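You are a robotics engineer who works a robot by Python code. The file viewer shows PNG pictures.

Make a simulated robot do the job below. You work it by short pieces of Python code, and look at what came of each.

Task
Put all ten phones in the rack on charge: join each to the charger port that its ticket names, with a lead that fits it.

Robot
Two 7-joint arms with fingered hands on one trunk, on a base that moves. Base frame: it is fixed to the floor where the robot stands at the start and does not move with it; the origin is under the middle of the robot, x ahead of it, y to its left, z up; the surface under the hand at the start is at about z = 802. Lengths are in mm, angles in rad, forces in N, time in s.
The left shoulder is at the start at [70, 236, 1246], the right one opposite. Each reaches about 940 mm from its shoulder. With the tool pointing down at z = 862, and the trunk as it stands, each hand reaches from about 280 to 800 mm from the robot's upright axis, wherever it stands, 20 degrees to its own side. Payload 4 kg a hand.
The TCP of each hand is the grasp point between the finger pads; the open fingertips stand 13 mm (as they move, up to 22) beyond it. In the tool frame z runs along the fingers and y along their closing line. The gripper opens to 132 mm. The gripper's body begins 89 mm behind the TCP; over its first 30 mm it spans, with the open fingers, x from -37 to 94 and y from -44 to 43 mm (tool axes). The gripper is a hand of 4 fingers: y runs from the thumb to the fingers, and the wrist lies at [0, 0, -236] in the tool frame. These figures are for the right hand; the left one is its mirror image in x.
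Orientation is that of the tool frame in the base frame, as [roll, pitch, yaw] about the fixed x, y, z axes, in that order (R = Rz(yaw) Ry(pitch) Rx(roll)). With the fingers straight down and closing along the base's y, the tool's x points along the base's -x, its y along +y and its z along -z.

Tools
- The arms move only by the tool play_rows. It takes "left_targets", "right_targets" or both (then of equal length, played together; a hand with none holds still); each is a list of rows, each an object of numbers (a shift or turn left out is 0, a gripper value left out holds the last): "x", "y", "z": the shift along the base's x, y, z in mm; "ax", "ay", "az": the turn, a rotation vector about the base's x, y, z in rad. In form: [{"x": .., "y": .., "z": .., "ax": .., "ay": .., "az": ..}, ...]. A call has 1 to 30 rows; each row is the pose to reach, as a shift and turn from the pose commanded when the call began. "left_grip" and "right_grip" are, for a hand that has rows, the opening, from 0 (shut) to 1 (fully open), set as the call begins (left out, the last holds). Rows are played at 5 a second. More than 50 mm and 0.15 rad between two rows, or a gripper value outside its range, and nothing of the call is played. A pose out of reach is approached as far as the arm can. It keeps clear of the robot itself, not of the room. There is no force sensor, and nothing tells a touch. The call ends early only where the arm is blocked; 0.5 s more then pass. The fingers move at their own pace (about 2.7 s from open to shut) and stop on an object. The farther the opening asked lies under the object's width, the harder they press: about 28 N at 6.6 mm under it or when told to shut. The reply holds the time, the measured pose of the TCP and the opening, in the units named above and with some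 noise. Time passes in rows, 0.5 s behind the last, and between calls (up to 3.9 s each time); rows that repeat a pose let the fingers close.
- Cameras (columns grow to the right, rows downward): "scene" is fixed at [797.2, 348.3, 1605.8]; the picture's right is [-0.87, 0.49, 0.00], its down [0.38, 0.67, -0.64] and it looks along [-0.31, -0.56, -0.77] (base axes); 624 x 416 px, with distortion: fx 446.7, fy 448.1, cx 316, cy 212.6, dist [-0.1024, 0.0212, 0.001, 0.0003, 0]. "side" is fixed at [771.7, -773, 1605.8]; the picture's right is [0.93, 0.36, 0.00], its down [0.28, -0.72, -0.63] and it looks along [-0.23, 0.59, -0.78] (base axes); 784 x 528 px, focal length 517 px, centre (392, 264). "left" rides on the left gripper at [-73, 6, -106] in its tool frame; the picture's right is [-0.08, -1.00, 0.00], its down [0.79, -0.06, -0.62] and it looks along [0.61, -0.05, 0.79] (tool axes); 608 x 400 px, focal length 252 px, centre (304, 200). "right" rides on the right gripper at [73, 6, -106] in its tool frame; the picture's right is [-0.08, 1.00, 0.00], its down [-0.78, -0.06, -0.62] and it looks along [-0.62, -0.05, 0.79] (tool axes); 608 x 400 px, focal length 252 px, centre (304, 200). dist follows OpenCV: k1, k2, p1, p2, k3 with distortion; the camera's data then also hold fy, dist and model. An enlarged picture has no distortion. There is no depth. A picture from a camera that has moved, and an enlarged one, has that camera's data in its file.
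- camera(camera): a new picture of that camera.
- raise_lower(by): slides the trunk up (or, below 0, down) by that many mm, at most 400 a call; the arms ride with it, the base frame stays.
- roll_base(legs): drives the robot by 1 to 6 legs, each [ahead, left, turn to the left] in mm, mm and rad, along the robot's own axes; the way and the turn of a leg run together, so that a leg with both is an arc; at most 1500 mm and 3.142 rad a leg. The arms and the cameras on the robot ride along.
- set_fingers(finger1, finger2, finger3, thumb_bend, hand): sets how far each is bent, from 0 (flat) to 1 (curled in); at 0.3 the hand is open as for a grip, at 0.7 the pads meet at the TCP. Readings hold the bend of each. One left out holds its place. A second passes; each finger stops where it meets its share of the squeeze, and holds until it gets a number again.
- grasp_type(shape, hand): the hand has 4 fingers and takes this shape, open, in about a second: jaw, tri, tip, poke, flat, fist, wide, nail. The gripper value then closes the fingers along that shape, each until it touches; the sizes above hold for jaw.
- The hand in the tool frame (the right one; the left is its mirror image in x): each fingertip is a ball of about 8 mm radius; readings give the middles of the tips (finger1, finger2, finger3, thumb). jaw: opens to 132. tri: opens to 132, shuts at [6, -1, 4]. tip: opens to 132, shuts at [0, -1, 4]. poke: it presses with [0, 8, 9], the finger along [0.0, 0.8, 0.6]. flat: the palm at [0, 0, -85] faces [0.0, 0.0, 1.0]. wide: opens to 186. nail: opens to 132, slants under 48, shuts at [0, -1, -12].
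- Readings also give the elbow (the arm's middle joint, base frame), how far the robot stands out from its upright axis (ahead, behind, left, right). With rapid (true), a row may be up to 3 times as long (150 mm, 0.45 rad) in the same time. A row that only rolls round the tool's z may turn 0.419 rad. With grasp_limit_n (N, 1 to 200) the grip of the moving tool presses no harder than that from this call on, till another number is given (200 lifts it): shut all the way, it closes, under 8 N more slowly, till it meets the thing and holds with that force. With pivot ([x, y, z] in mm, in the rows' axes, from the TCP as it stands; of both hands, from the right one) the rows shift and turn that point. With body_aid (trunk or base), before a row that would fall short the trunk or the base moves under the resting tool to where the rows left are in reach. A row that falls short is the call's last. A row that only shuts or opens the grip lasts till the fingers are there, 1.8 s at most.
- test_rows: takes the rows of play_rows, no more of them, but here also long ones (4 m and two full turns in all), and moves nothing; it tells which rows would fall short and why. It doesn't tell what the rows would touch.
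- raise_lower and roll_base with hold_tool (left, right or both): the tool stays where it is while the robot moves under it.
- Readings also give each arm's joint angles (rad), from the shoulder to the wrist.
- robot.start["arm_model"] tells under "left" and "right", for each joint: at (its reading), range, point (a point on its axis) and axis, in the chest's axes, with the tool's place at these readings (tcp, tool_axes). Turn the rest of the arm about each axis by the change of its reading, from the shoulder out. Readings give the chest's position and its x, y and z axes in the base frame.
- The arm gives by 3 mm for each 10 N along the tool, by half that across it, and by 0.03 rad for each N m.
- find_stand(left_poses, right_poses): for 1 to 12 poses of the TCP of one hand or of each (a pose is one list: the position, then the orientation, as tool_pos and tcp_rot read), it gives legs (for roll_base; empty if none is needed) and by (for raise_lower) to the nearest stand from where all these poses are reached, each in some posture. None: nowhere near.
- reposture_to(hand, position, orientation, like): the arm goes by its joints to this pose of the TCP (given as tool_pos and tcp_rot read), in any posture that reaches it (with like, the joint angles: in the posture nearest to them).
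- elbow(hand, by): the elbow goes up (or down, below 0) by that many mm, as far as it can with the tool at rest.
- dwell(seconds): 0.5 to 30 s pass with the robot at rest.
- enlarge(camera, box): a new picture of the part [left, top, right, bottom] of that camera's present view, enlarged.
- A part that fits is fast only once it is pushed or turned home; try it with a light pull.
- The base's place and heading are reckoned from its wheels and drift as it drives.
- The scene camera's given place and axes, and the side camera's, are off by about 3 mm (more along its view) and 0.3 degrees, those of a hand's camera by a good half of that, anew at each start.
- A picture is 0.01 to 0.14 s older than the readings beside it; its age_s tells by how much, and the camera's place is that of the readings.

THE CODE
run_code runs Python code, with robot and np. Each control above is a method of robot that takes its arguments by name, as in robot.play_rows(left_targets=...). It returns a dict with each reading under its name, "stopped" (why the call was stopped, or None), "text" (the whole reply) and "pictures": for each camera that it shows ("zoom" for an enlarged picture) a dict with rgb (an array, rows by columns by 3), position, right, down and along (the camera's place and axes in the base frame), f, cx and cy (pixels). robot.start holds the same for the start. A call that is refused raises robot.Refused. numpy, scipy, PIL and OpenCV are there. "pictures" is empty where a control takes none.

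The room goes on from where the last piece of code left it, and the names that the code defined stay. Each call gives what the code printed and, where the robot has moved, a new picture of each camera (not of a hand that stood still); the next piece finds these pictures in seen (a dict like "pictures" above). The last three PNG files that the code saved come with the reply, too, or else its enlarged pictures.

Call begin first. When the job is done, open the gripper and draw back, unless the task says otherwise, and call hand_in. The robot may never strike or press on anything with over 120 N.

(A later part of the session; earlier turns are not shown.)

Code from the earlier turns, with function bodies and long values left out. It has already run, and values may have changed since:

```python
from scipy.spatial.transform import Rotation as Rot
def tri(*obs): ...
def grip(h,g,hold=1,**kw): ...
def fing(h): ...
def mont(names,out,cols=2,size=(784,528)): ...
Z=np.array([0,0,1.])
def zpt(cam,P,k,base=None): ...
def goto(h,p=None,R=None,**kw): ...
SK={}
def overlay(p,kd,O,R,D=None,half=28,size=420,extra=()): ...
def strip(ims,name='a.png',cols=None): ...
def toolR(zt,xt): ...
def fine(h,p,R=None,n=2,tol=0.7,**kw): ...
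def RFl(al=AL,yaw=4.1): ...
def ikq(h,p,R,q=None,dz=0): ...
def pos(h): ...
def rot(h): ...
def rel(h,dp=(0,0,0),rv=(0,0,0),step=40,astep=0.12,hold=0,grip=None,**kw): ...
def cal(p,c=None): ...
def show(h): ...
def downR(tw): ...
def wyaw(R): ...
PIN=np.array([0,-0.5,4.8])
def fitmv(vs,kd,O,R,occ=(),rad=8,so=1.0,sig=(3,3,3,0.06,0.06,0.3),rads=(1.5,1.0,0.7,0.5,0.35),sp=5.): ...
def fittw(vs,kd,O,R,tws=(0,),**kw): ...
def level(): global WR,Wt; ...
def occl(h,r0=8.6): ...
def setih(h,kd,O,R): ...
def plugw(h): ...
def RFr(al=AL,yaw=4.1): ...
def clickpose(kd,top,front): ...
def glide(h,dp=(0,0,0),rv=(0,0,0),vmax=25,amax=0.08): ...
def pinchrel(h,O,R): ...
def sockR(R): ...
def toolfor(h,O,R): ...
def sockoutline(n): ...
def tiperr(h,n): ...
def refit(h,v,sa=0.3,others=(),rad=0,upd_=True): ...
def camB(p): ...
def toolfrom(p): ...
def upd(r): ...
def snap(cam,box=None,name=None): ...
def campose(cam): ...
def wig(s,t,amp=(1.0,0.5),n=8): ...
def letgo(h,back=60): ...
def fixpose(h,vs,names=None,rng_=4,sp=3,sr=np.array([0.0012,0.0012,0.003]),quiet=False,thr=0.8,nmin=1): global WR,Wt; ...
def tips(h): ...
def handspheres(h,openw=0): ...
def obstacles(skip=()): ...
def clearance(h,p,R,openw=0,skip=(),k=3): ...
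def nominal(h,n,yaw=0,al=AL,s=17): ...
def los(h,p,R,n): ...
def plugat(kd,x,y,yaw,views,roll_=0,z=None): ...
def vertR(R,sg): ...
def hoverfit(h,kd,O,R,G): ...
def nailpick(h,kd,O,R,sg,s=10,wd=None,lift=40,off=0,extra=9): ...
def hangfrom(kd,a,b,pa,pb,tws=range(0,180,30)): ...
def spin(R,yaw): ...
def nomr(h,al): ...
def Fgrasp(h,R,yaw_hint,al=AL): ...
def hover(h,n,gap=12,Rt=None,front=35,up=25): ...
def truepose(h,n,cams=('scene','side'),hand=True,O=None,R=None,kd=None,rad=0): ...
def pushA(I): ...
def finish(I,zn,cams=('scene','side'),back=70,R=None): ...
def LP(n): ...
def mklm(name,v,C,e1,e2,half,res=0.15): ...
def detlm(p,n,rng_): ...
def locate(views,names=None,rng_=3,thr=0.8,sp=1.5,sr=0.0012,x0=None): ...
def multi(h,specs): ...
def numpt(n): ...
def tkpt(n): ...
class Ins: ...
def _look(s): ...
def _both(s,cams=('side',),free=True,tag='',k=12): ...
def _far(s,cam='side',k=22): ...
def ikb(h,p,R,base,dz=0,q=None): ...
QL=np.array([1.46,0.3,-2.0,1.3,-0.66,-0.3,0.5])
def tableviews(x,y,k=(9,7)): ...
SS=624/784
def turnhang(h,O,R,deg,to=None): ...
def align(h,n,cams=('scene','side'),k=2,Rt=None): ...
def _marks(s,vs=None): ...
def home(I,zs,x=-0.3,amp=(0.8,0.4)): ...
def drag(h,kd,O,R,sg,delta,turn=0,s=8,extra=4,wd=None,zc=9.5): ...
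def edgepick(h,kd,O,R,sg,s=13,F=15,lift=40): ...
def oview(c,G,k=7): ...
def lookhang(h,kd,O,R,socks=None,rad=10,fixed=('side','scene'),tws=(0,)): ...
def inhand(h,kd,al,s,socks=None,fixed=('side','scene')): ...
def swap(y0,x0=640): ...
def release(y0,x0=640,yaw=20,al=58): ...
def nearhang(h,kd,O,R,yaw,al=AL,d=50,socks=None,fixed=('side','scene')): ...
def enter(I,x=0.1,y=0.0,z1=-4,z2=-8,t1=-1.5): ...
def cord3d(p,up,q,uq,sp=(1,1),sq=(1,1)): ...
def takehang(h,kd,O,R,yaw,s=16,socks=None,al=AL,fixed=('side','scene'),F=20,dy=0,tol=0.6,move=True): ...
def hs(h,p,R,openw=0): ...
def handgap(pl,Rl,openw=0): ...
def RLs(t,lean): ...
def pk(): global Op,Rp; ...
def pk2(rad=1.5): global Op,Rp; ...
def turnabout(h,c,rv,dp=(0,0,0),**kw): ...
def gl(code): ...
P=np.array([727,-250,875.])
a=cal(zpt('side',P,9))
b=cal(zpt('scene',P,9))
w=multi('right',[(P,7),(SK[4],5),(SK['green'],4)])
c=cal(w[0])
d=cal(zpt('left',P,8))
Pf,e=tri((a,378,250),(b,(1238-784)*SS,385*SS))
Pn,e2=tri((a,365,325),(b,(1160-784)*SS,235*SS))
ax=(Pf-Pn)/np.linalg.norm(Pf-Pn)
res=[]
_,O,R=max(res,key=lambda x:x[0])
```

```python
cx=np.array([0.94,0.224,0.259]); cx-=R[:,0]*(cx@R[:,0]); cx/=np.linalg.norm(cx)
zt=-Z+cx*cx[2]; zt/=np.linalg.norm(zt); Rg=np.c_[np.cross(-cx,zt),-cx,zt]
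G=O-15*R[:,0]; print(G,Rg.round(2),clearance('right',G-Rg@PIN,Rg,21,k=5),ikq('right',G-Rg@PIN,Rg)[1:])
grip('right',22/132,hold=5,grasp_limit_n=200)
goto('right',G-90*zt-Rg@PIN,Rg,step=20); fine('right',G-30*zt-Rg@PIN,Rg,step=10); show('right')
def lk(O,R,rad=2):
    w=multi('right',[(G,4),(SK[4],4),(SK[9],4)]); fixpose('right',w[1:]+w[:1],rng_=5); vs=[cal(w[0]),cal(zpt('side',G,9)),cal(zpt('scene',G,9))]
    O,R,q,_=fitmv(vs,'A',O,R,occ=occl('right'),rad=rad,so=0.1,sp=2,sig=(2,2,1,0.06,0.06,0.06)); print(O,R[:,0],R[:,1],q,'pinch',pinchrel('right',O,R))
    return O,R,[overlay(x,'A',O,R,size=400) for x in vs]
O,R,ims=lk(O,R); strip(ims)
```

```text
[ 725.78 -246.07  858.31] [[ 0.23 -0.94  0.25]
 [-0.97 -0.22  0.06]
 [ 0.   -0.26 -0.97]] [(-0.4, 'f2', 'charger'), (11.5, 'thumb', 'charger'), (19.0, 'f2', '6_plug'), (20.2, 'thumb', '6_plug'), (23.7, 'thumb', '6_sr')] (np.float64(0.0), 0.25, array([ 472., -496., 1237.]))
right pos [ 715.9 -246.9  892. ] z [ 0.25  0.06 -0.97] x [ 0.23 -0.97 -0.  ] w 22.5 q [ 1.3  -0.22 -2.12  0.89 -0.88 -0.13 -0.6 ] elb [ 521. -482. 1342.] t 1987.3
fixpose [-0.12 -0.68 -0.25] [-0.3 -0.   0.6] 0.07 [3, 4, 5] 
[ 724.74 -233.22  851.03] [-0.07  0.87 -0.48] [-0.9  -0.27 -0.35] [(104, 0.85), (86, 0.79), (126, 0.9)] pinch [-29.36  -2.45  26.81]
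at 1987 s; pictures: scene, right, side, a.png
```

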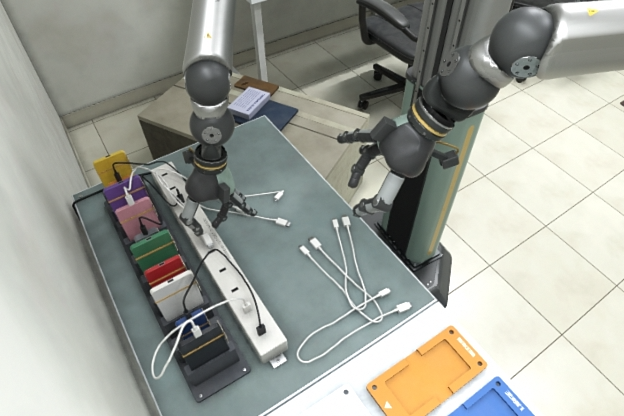

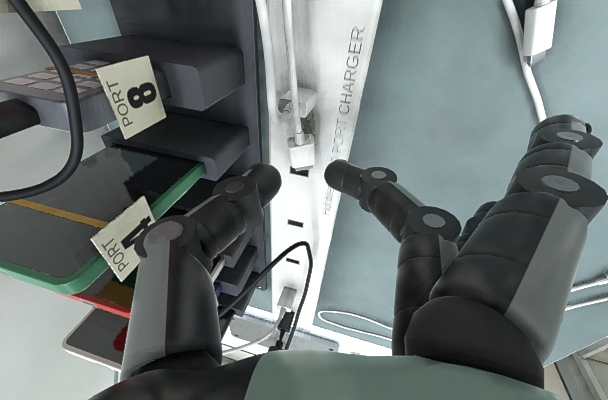

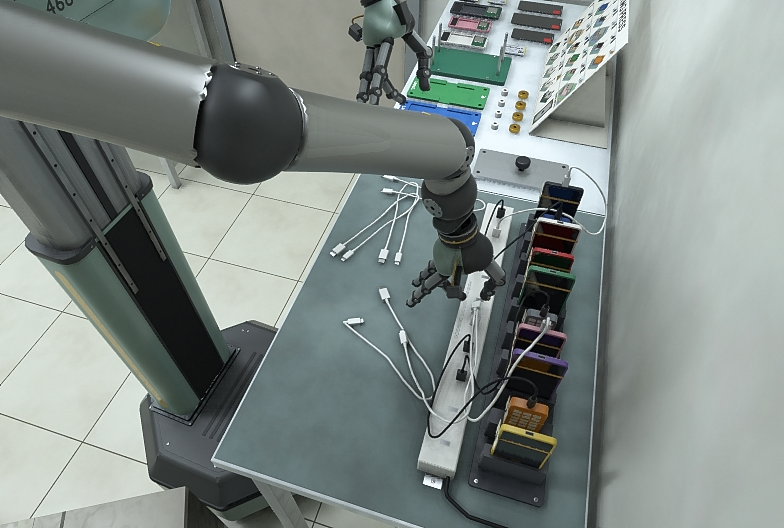

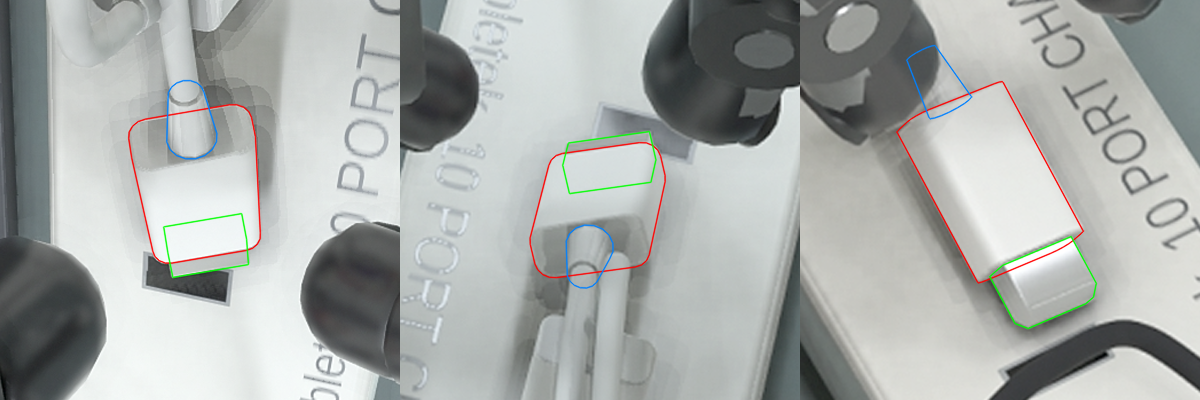

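```python
G=O-16*R[:,0]
fine('right',G-10*zt-Rg@PIN,Rg,step=6,n=3); rel('right',G-0.3*zt-Rg@PIN-pos('right'),step=3,hold=2)
O,R,ims=lk(O,R,1.5); e=pinchrel('right',O,R)+[16,0,0]
if np.abs(e).max()<1.6:
    grip('right',0.0,hold=8,grasp_limit_n=4); fing('right'); O,R,i2=lk(O,R,1.5); ims+=i2
strip(ims,cols=3)
```

```text
fixpose [-0.38  0.51  0.62] [0.  0.  0.1] 0.0 [4] 
[ 724.7  -233.08  851.  ] [-0.07  0.87 -0.48] [-0.9  -0.27 -0.35] [(92, 0.87), (86, 0.83), (139, 0.93)] pinch [-16.47  -1.92   1.46]
at 1992 s; pictures: scene, right, side, a.png
```

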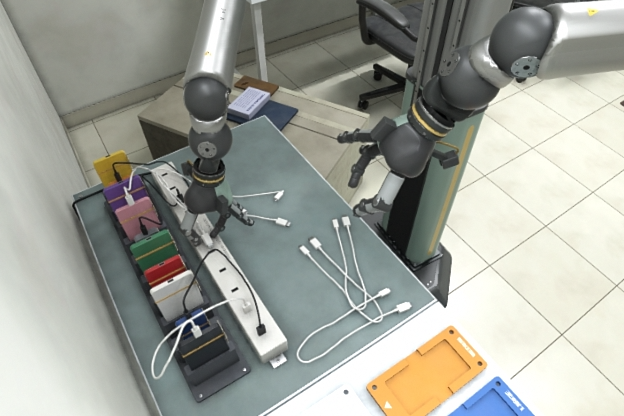

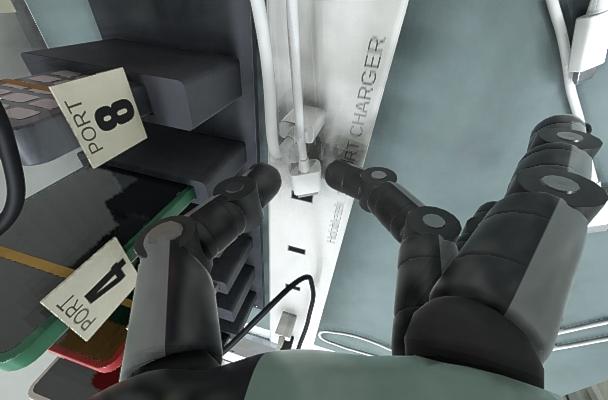

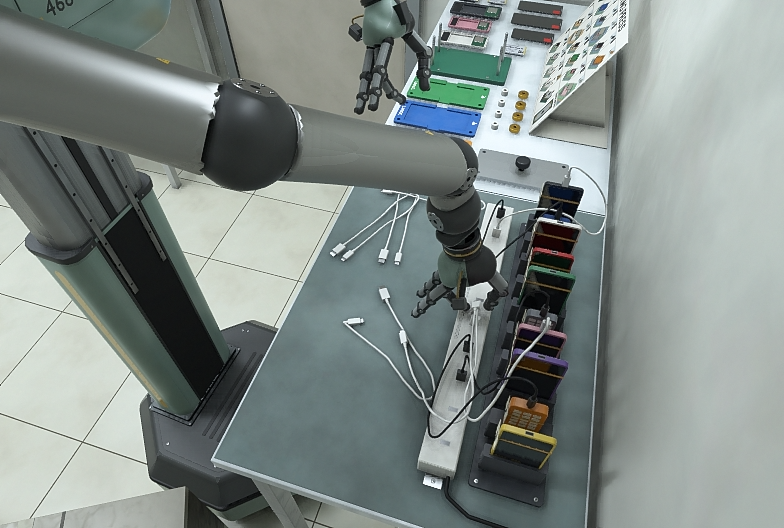

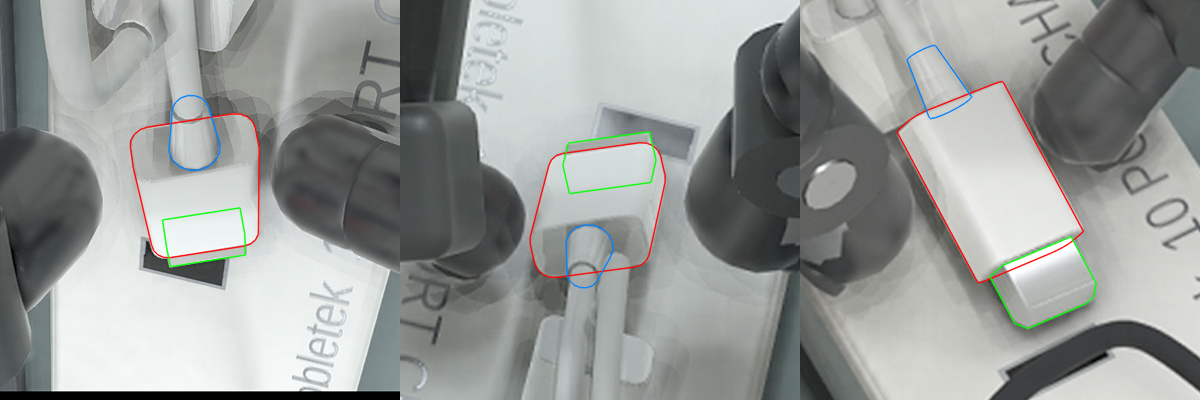

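```python
rel('right',R@np.array([-0.3,1.2,-1.4]),hold=3); O,R,ims=lk(O,R,1.5)
grip('right',0.0,hold=8,grasp_limit_n=4); fing('right'); O,R,i2=lk(O,R,1.5); ims+=i2
strip(ims,cols=3)
```

```text
fixpose [ 0.04 -0.06 -0.07] [-0. -0. -0.] 0.0 [4] 
[ 724.71 -233.04  851.04] [-0.07  0.87 -0.49] [-0.9  -0.27 -0.34] [(91, 0.91), (84, 0.81), (139, 0.94)] pinch [-16.52  -0.98  -0.49]
right tip w 12.3 bend [0.18, 0.66, 0.14, 0.67] tips [[22.8, 87.0, -0.8], [0.3, 14.7, 4.4], [-23.3, 89.5, -1.2], [0.3, -15.0, 3.5]] t 1995.4
fixpose [0.02 0.02 0.02] [ 0. -0. -0.] 0.0 [4] 
[ 724.99 -232.92  851.15] [-0.06  0.87 -0.48] [-0.91 -0.25 -0.34] [(68, 0.9), (57, 0.82), (100, 0.89)] pinch [-16.5   -0.87  -0.46]
at 1995 s; pictures: scene, right, side, a.png
```

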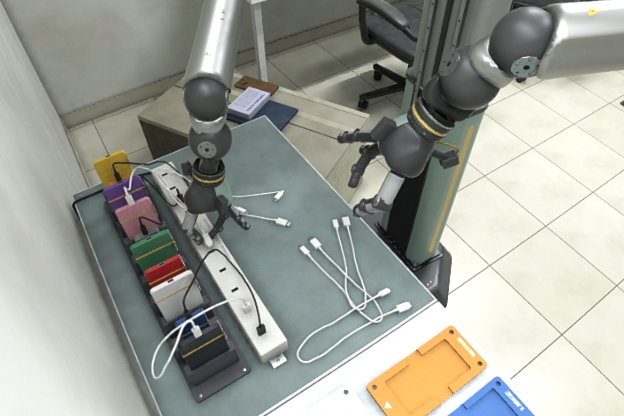

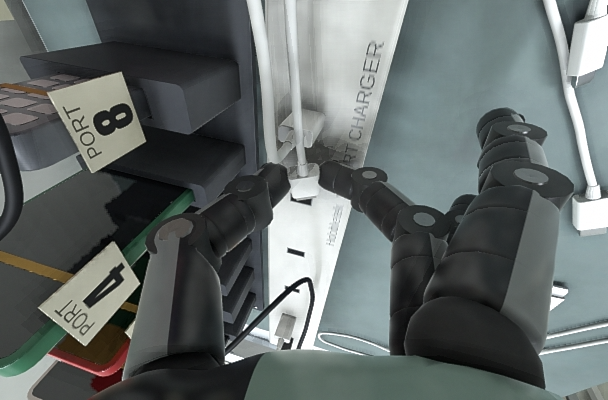

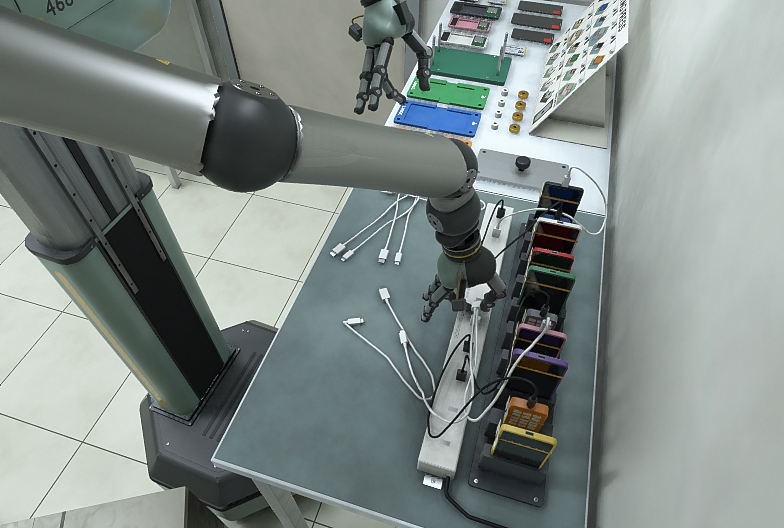

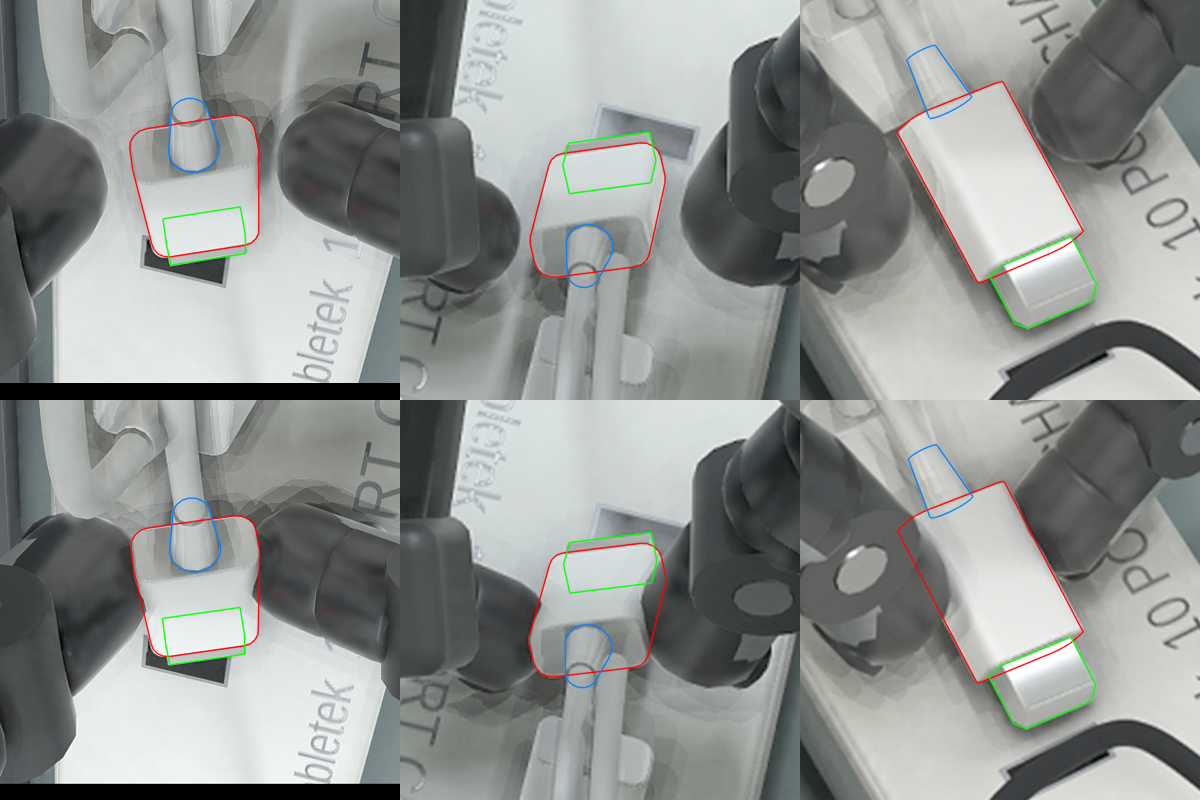

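```python
grip('right',0.0,hold=3,grasp_limit_n=10); fing('right')
rel('right',-zt*30,step=6); glide('right',np.array([670,-275,990])-pos('right'),vmax=18); fing('right'); a1=zpt('side',[690,-370,900],2.6)
glide('right',np.array([630,-330,1110])-pos('right'),vmax=18); fing('right')
mont([a1,zpt('side',[690,-370,900],2.6),zpt('scene',[690,-370,900],2.6),snap('right',[244,130,364,250])],'a.png')
```

```text
right tip w 11.2 bend [0.26, 0.66, 0.19, 0.67] tips [[22.4, 78.3, 4.4], [0.0, 13.9, 4.9], [-23.2, 85.7, 0.0], [0.0, -14.1, 4.3]] t 1996.5
right tip w 11.2 bend [0.27, 0.66, 0.24, 0.67] tips [[22.4, 78.3, 4.4], [0.0, 13.9, 4.9], [-22.8, 80.9, 3.3], [0.0, -14.1, 4.3]] t 1999.8
right tip w 11.2 bend [0.27, 0.66, 0.24, 0.67] tips [[22.4, 78.3, 4.4], [0.0, 13.9, 4.9], [-22.8, 80.9, 3.3], [0.0, -14.1, 4.3]] t 2002.8
at 2003 s; pictures: scene, right, side, a.png
```

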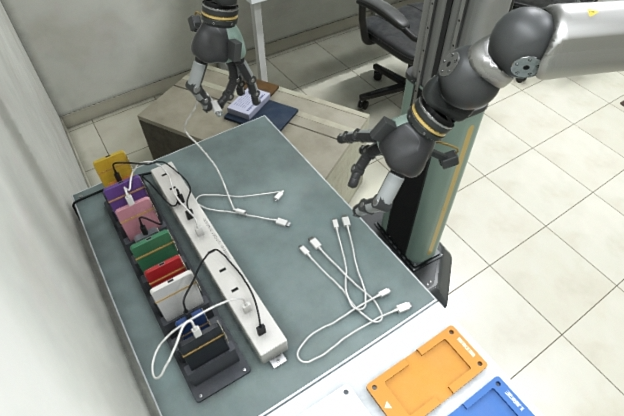

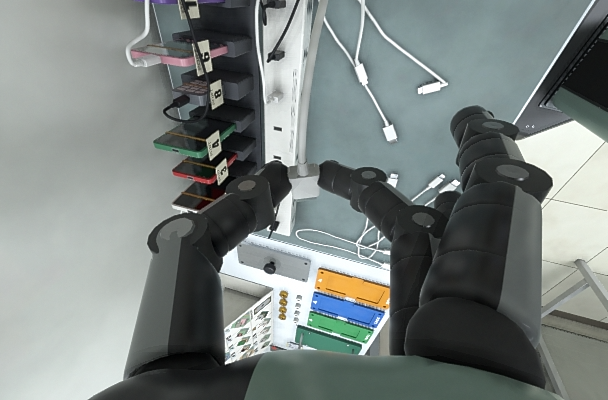

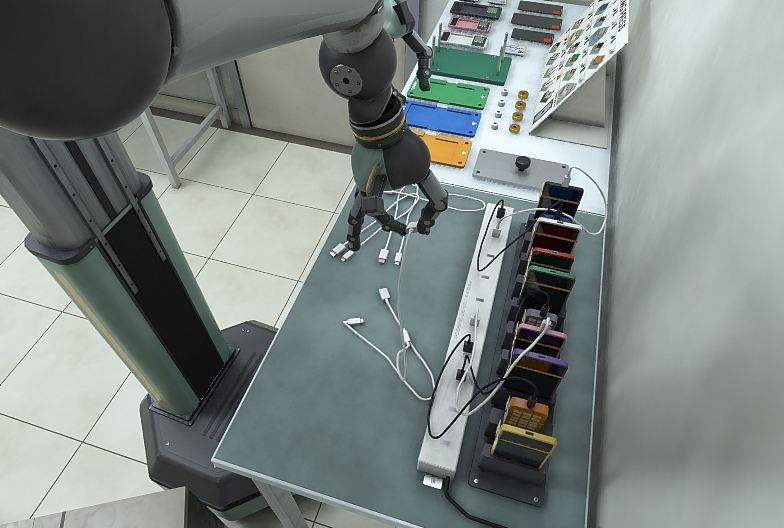

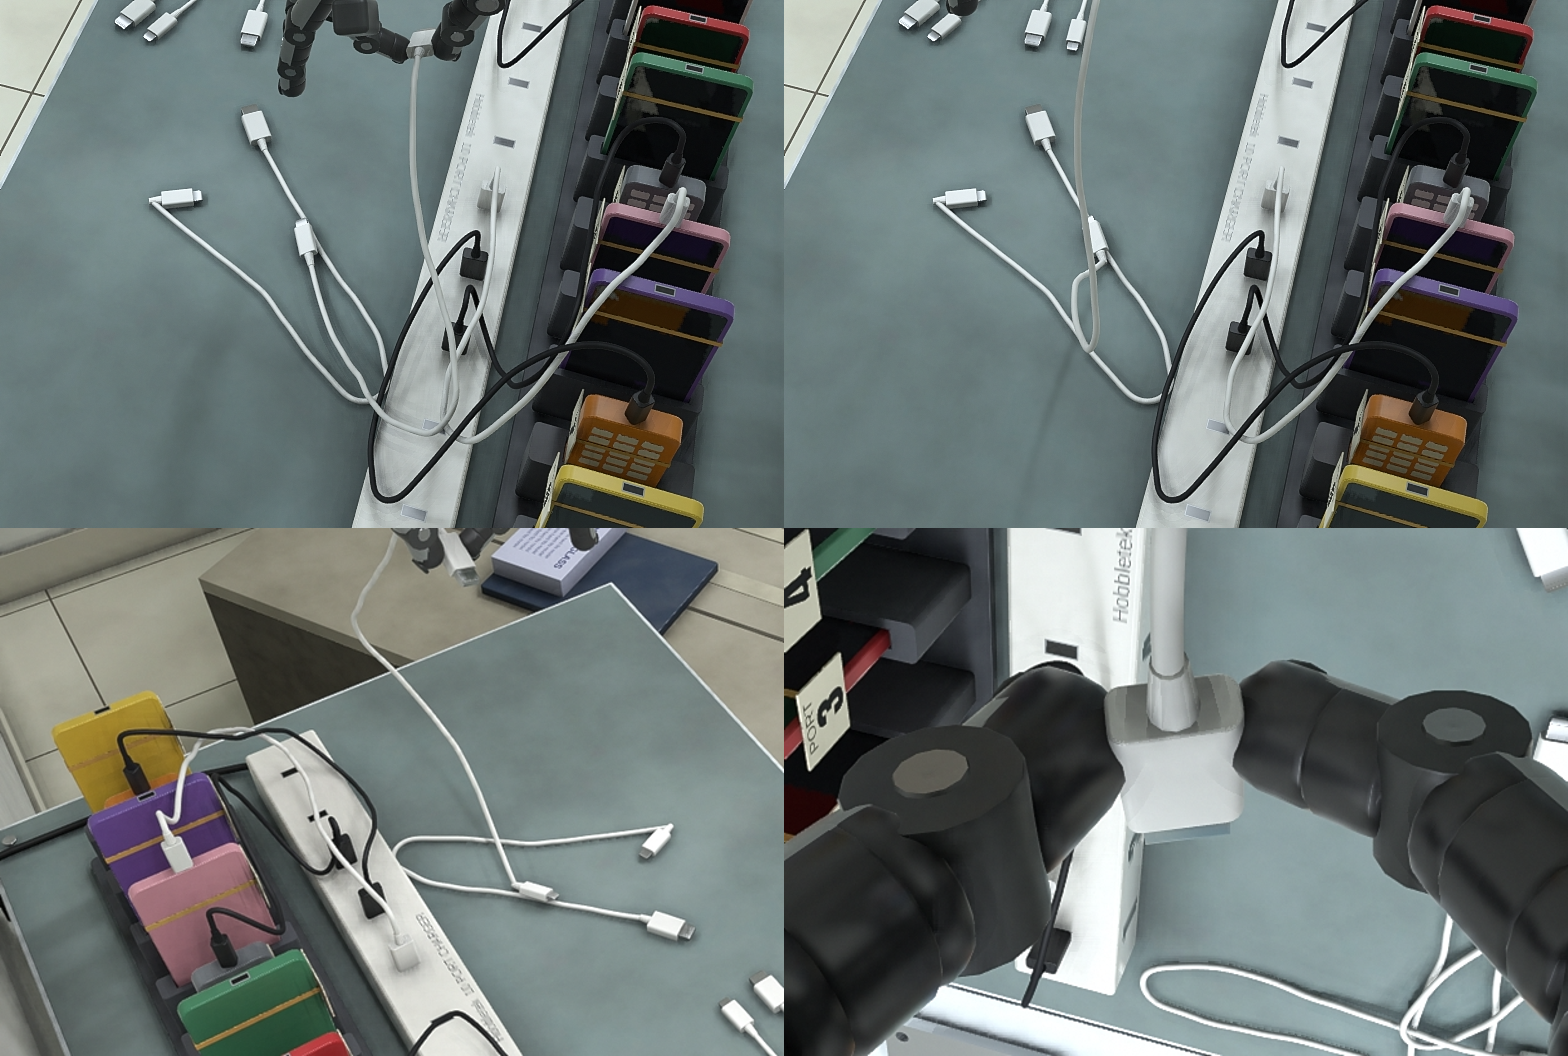

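```python
goto('left',[520,60,1100],RFl(58,-25),step=30)
Rv=toolR(-Z,np.array([0.1,-1,0])); rv=Rot.from_matrix(Rv@rot('right').T).as_rotvec()
glide('right',np.array([620,-310,1300])-pos('right'),rv,vmax=22)
glide('right',np.array([630,-340,1335])-pos('right'),vmax=12); upd(robot.dwell(seconds=3)); show('right')
HP=np.array([630,-380,915.]); a=cal(zpt('side',HP,3.5)); b=cal(zpt('scene',HP,3.5)); mont([a,b],'a.png')
```

```text
right pos [ 630.9 -340.1 1337. ] z [-0.    0.01 -1.  ] x [ 0.1  -1.   -0.01] w 11.2 q [ 2.35  0.11 -1.99  1.61 -1.21  0.76 -0.19] elb [ 464. -596. 1683.] t 2012.7
at 2013 s; pictures: scene, right, left, side, a.png
```

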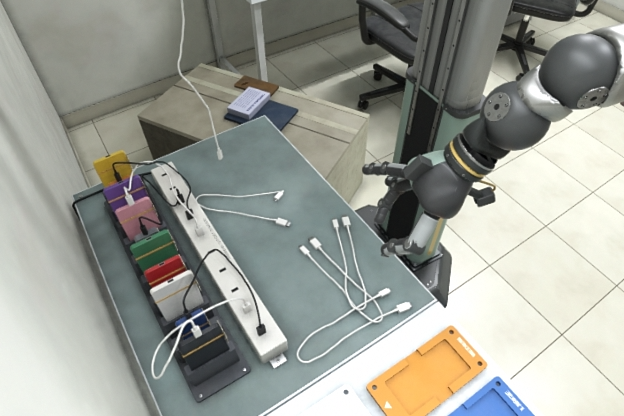

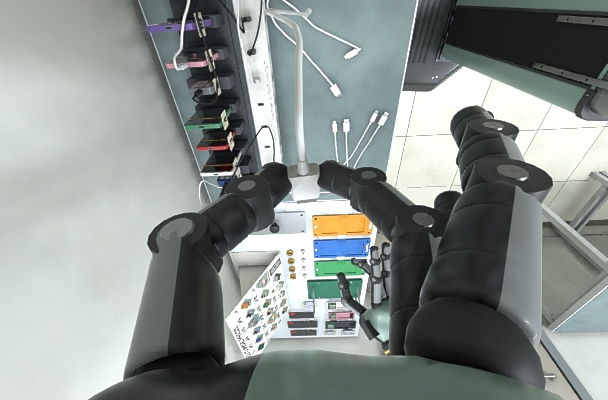

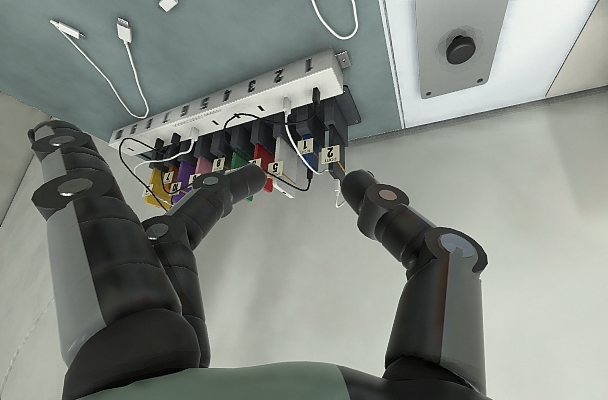

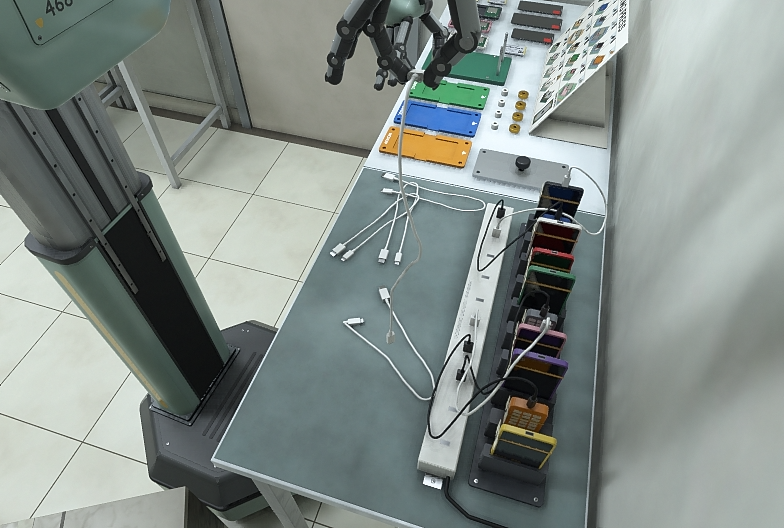

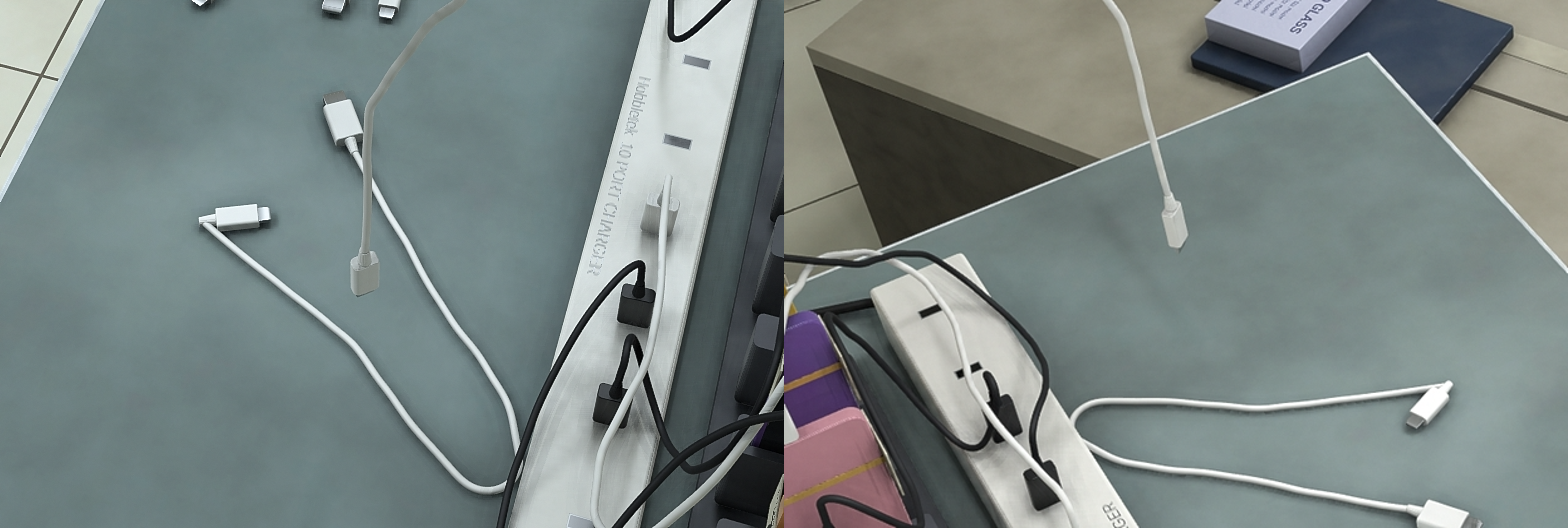

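```python
O,R,ims=hangfrom('C',a,b,(365,272),(390,224)); print(O,wyaw(R))
rv=Z*np.radians(-60); M=Rot.from_rotvec(rv).as_matrix(); cpt=O*[1,1,0]+[0,0,pos('right')[2]]
glide('right',cpt+M@(pos('right')-cpt)-pos('right')+[12,0,0],rv,vmax=10,amax=0.06); upd(robot.dwell(seconds=4)); show('right')
O,R,i2=lookhang(None,'C',O+[12,0,0],R,rad=14,tws=range(0,180,30)); strip(ims+i2)
```

```text
fit [ 623.87 -396.68  916.3 ] axis [ 0.    0.03 -1.  ] wyaw 39.1 [(73, 0.68), (93, 0.73)] offs [0.3]
[ 623.87 -396.68  916.3 ] 39.08838814930422
right pos [ 688.6 -373.7 1336.7] z [ 0.  0. -1.] x [-0.81 -0.58 -0.  ] w 11.2 q [ 2.3   0.1  -2.09  1.42 -1.27  0.78  0.63] elb [ 469. -593. 1669.] t 2021.1
fit [ 623.93 -396.51  916.13] axis [-0.    0.02 -1.  ] wyaw 39.1 [(73, 0.82), (93, 0.81)] offs [0.1]
at 2021 s; pictures: scene, right, side, a.png
```

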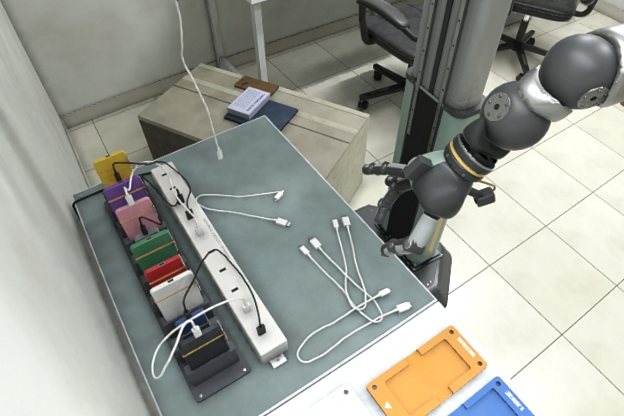

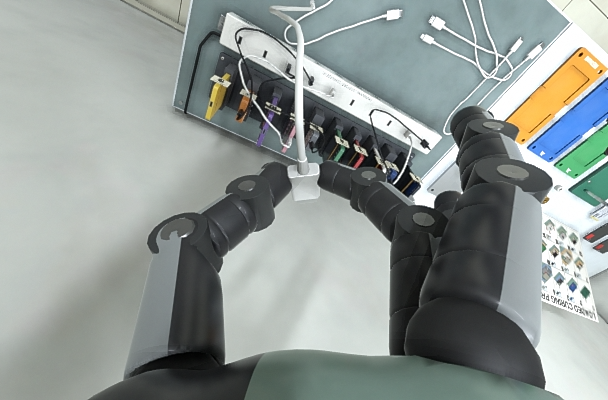

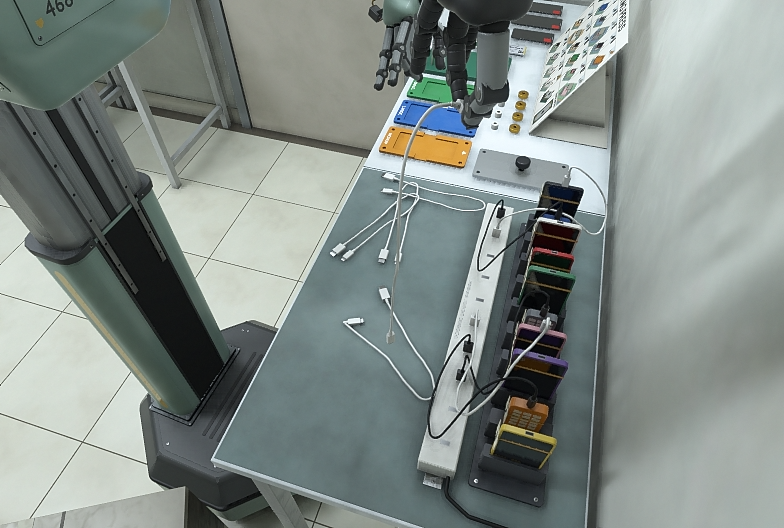

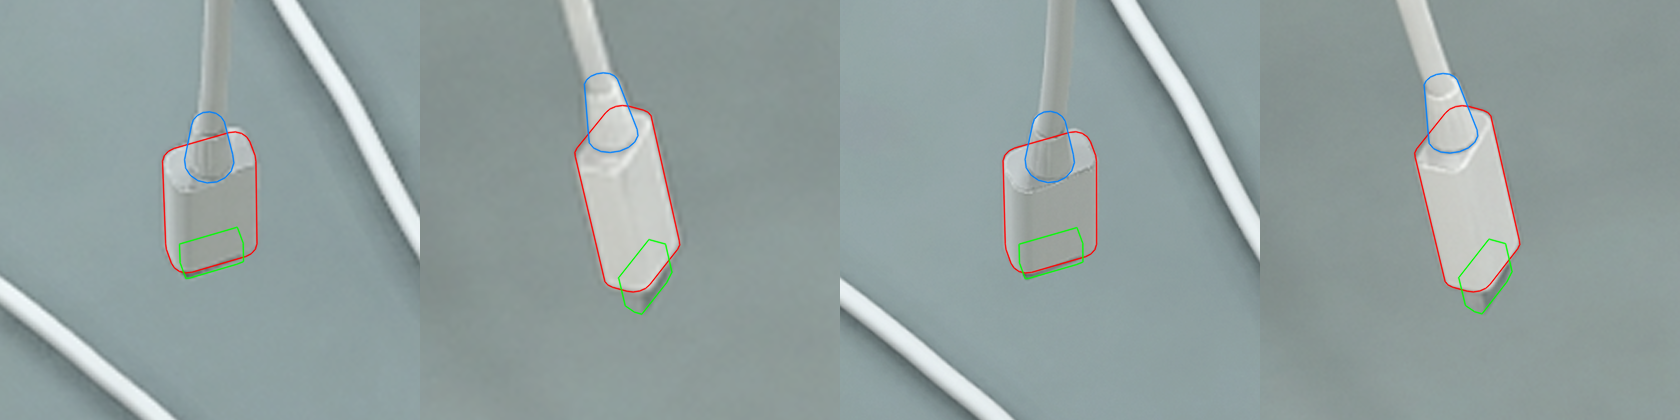

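```python
rv=Z*np.radians(60); M=Rot.from_rotvec(rv).as_matrix(); cpt=O*[1,1,0]+[0,0,pos('right')[2]]
tgt=np.array([615,-325,872.]); dp=tgt-O
glide('right',cpt+M@(pos('right')-cpt)-pos('right')+dp,rv,vmax=12,amax=0.08); upd(robot.dwell(seconds=4))
O,R,ims=lookhang(None,'C',O+dp,R,rad=14); yw=wyaw(R)
Rg=Fgrasp('left',R,yw,58); G=O-16*R[:,0]; w=R[:,1]*np.sign(R[:,1]@Rg[:,2])
print(ikq('left',G-Rg@PIN,Rg,QL)[1:],ikq('left',G-55*w-Rg@PIN,Rg,QL)[1:],clearance('left',G-Rg@PIN,Rg,26))
r=goto('left',[530,-180,1040],RFl(58,10),step=30); show('left')
out=nearhang('left','C',O,R,yw,al=58,d=32,socks=SK[9],fixed=('side','scene'))
if out: O,R,ims=out; strip(ims)
```

```text
fit [ 614.45 -327.65  865.73] axis [ 0.02  0.08 -1.  ] wyaw 68.1 [(60, 0.3), (82, 0.77)] offs [7.4]
(np.float64(16.5), 0.0, array([ 472., -265., 1298.])) (np.float64(0.0), 0.2, array([ 380., -189., 1159.])) [(35.8, 'f1', '8_plug'), (36.8, 'f1', '8_sr'), (38.9, 'f1', 'charger')]
left pos [ 530.6 -180.2 1037.8] z [ 0.53  0.1  -0.84] x [0.83 0.15 0.54] w 40.4 q [ 1.66  0.24 -2.3   2.41 -1.47 -0.86  2.47] elb [ 546.  -52. 1454.] t 2036.9
SHORT left [ 32.27 -98.16 -74.83] 0.482 [ 1.55 -0.25 -2.34  1.81 -1.41 -0.44  2.84]
at 2039 s; pictures: scene, right, left, side, 2376_zoom.png, 2377_zoom.png
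```

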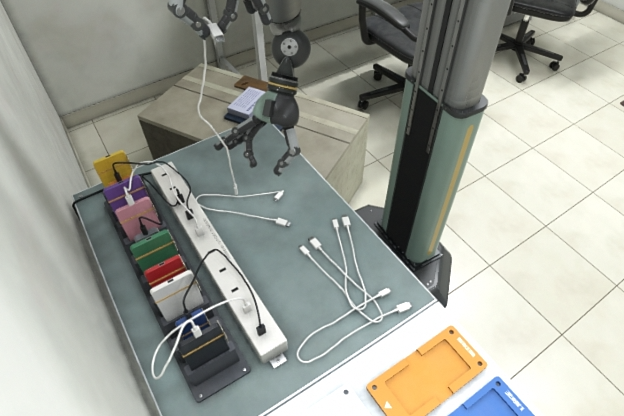

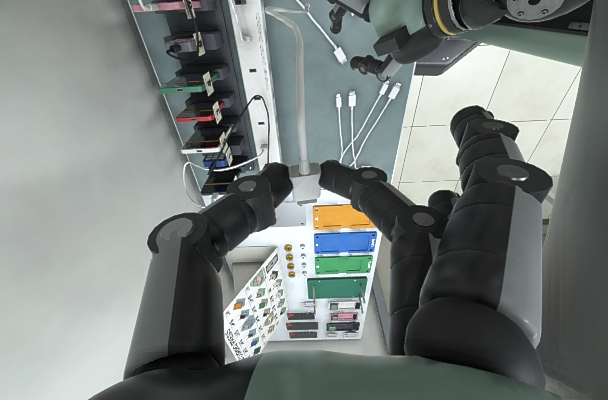

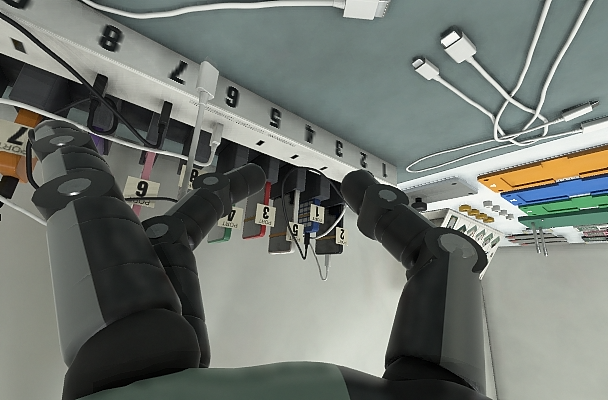

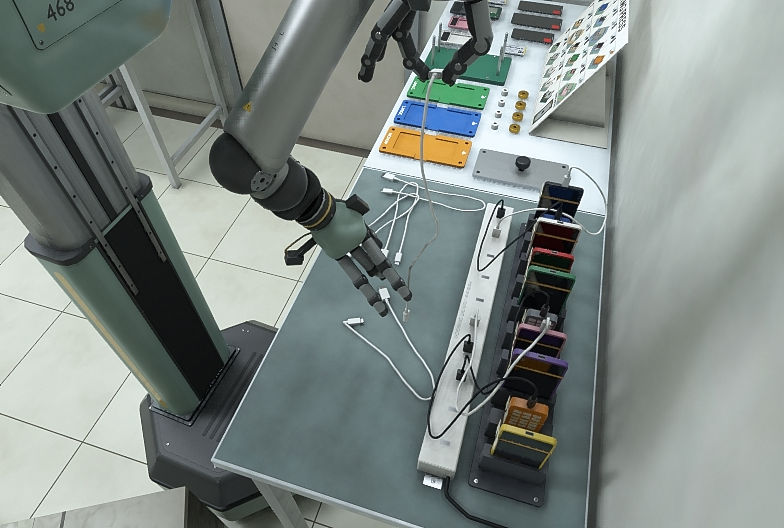

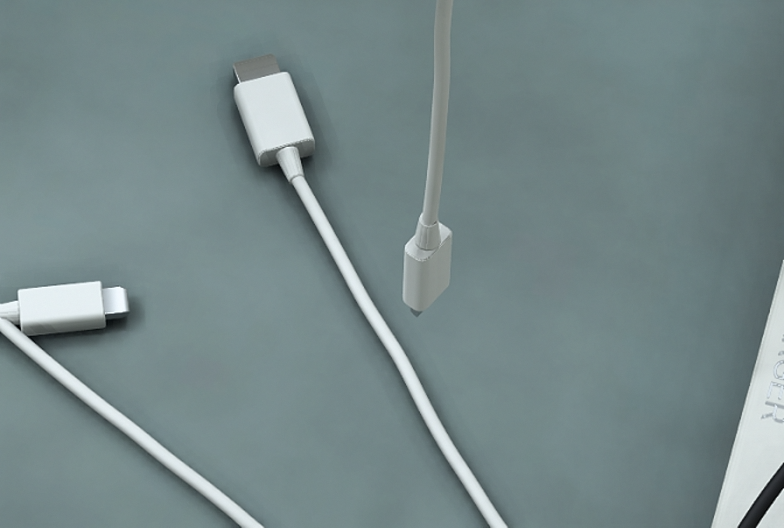

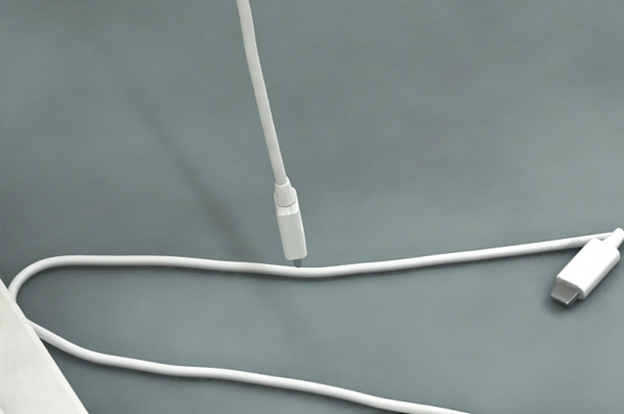

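```python
goto('left',[530,-150,1040],RFl(58,5),step=25); goto('left',[610,-150,1020],RFl(58,-105),step=25,astep=0.13); show('left')
O,R,ims=lookhang(None,'C',O+[0,0,5],R,rad=10,tws=(-20,0,20)); yw=wyaw(R); yw=yw-180 if yw>20 else yw; print(yw)
Rg=Fgrasp('left',R,yw,58); G=O-16*R[:,0]; print(ikq('left',G-Rg@PIN,Rg)[1:],clearance('left',G-Rg@PIN,Rg,26)); strip(ims)
```

```text
left pos [ 609.8 -148.9 1021.4] z [-0.13 -0.52 -0.85] x [-0.22 -0.82  0.53] w 40.4 q [ 1.62  0.9  -2.16  1.71 -0.72  0.43 -0.98] elb [ 441.  143. 1447.] t 2044.6
fit [ 616.15 -330.23  871.32] axis [-0.    0.02 -1.  ] wyaw 69.7 [(66, 0.33), (78, 0.32)] offs [3.6]
-110.29670707347384
(np.float64(0.0), 0.42, array([ 501.,  -34., 1291.])) [(63.4, 'thumb', '7_sr'), (66.2, 'thumb', '7_plug'), (66.7, 'thumb', 'charger')]
at 2045 s; pictures: scene, left, side, a.png
```

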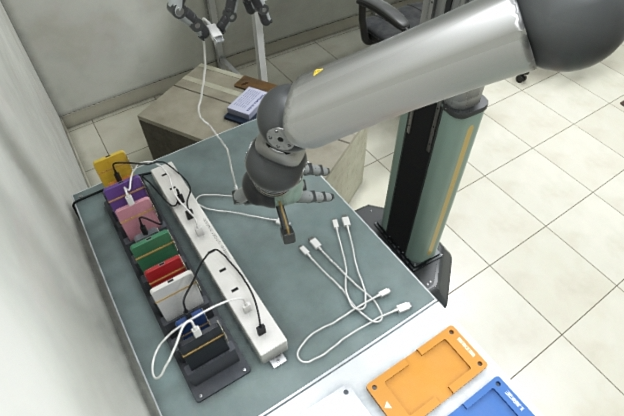

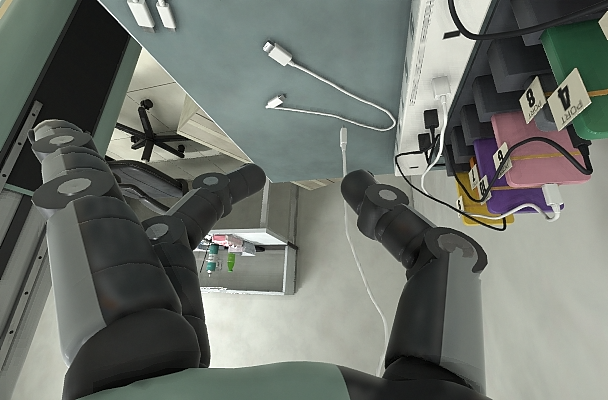

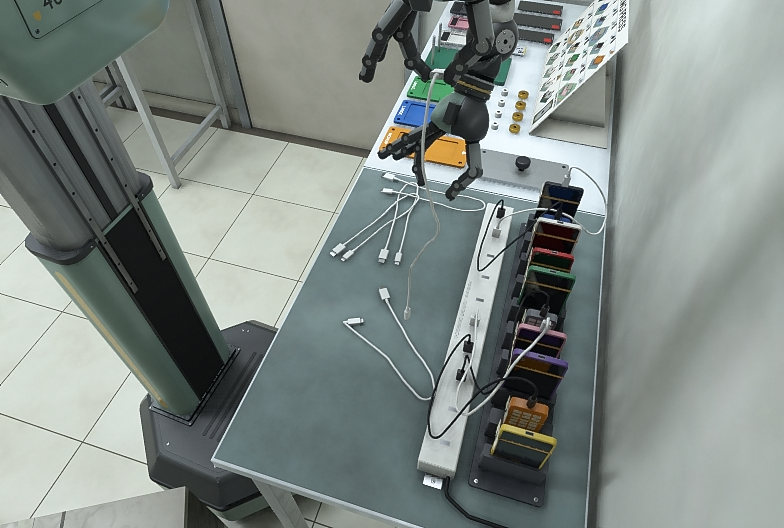

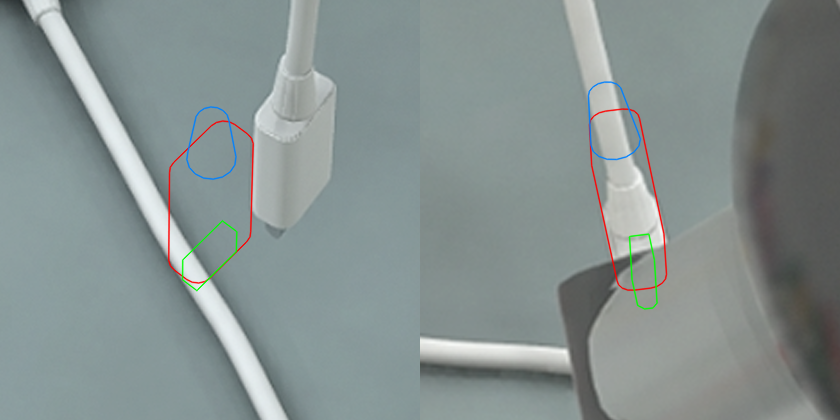

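```python
s_=cal(snap('side')); l_=cal(snap('left')); P,e=tri((s_,407.5,313),(l_,344,138)); print(P,e)
vs=[cal(zpt('side',P,7)),cal(zpt('left',P,6))]
O,R,ims=fittw(vs,'C',P-[0,0,11],downR(68),tws=(-15,0,15),so=0.3,rad=4,sp=4,sig=(3,3,3,0.1,0.1,0.3)); yw=wyaw(R)-180
out=nearhang('left','C',O,R,yw,al=58,d=32,socks=SK[9],fixed=('side',))
if out: O,R,i2=out; strip(ims+i2)
```

```text
[ 623.63 -317.18  882.52] [0.15, 0.15]
fit [ 623.21 -317.56  870.04] axis [-0.  0. -1.] wyaw 73.5 [(69, 0.91), (95, 0.85)] offs [0.3]
left pos [ 632.3 -284.1  890.8] z [-0.24 -0.47 -0.85] x [-0.24 -0.82  0.52] w 40.4 q [ 1.3   0.37 -2.12  1.19 -0.64  0.49 -0.94] elb [ 517.  -13. 1345.] t 2048.2
fixpose [0. 0. 0.] [0. 0. 0.] 0 [] NOT APPLIED
fit [ 621.99 -317.04  870.07] axis [-0. -0. -1.] wyaw 81.7 [(102, 0.87), (76, 0.63)] offs [1.1]
at 2049 s; pictures: scene, left, side, a.png
```

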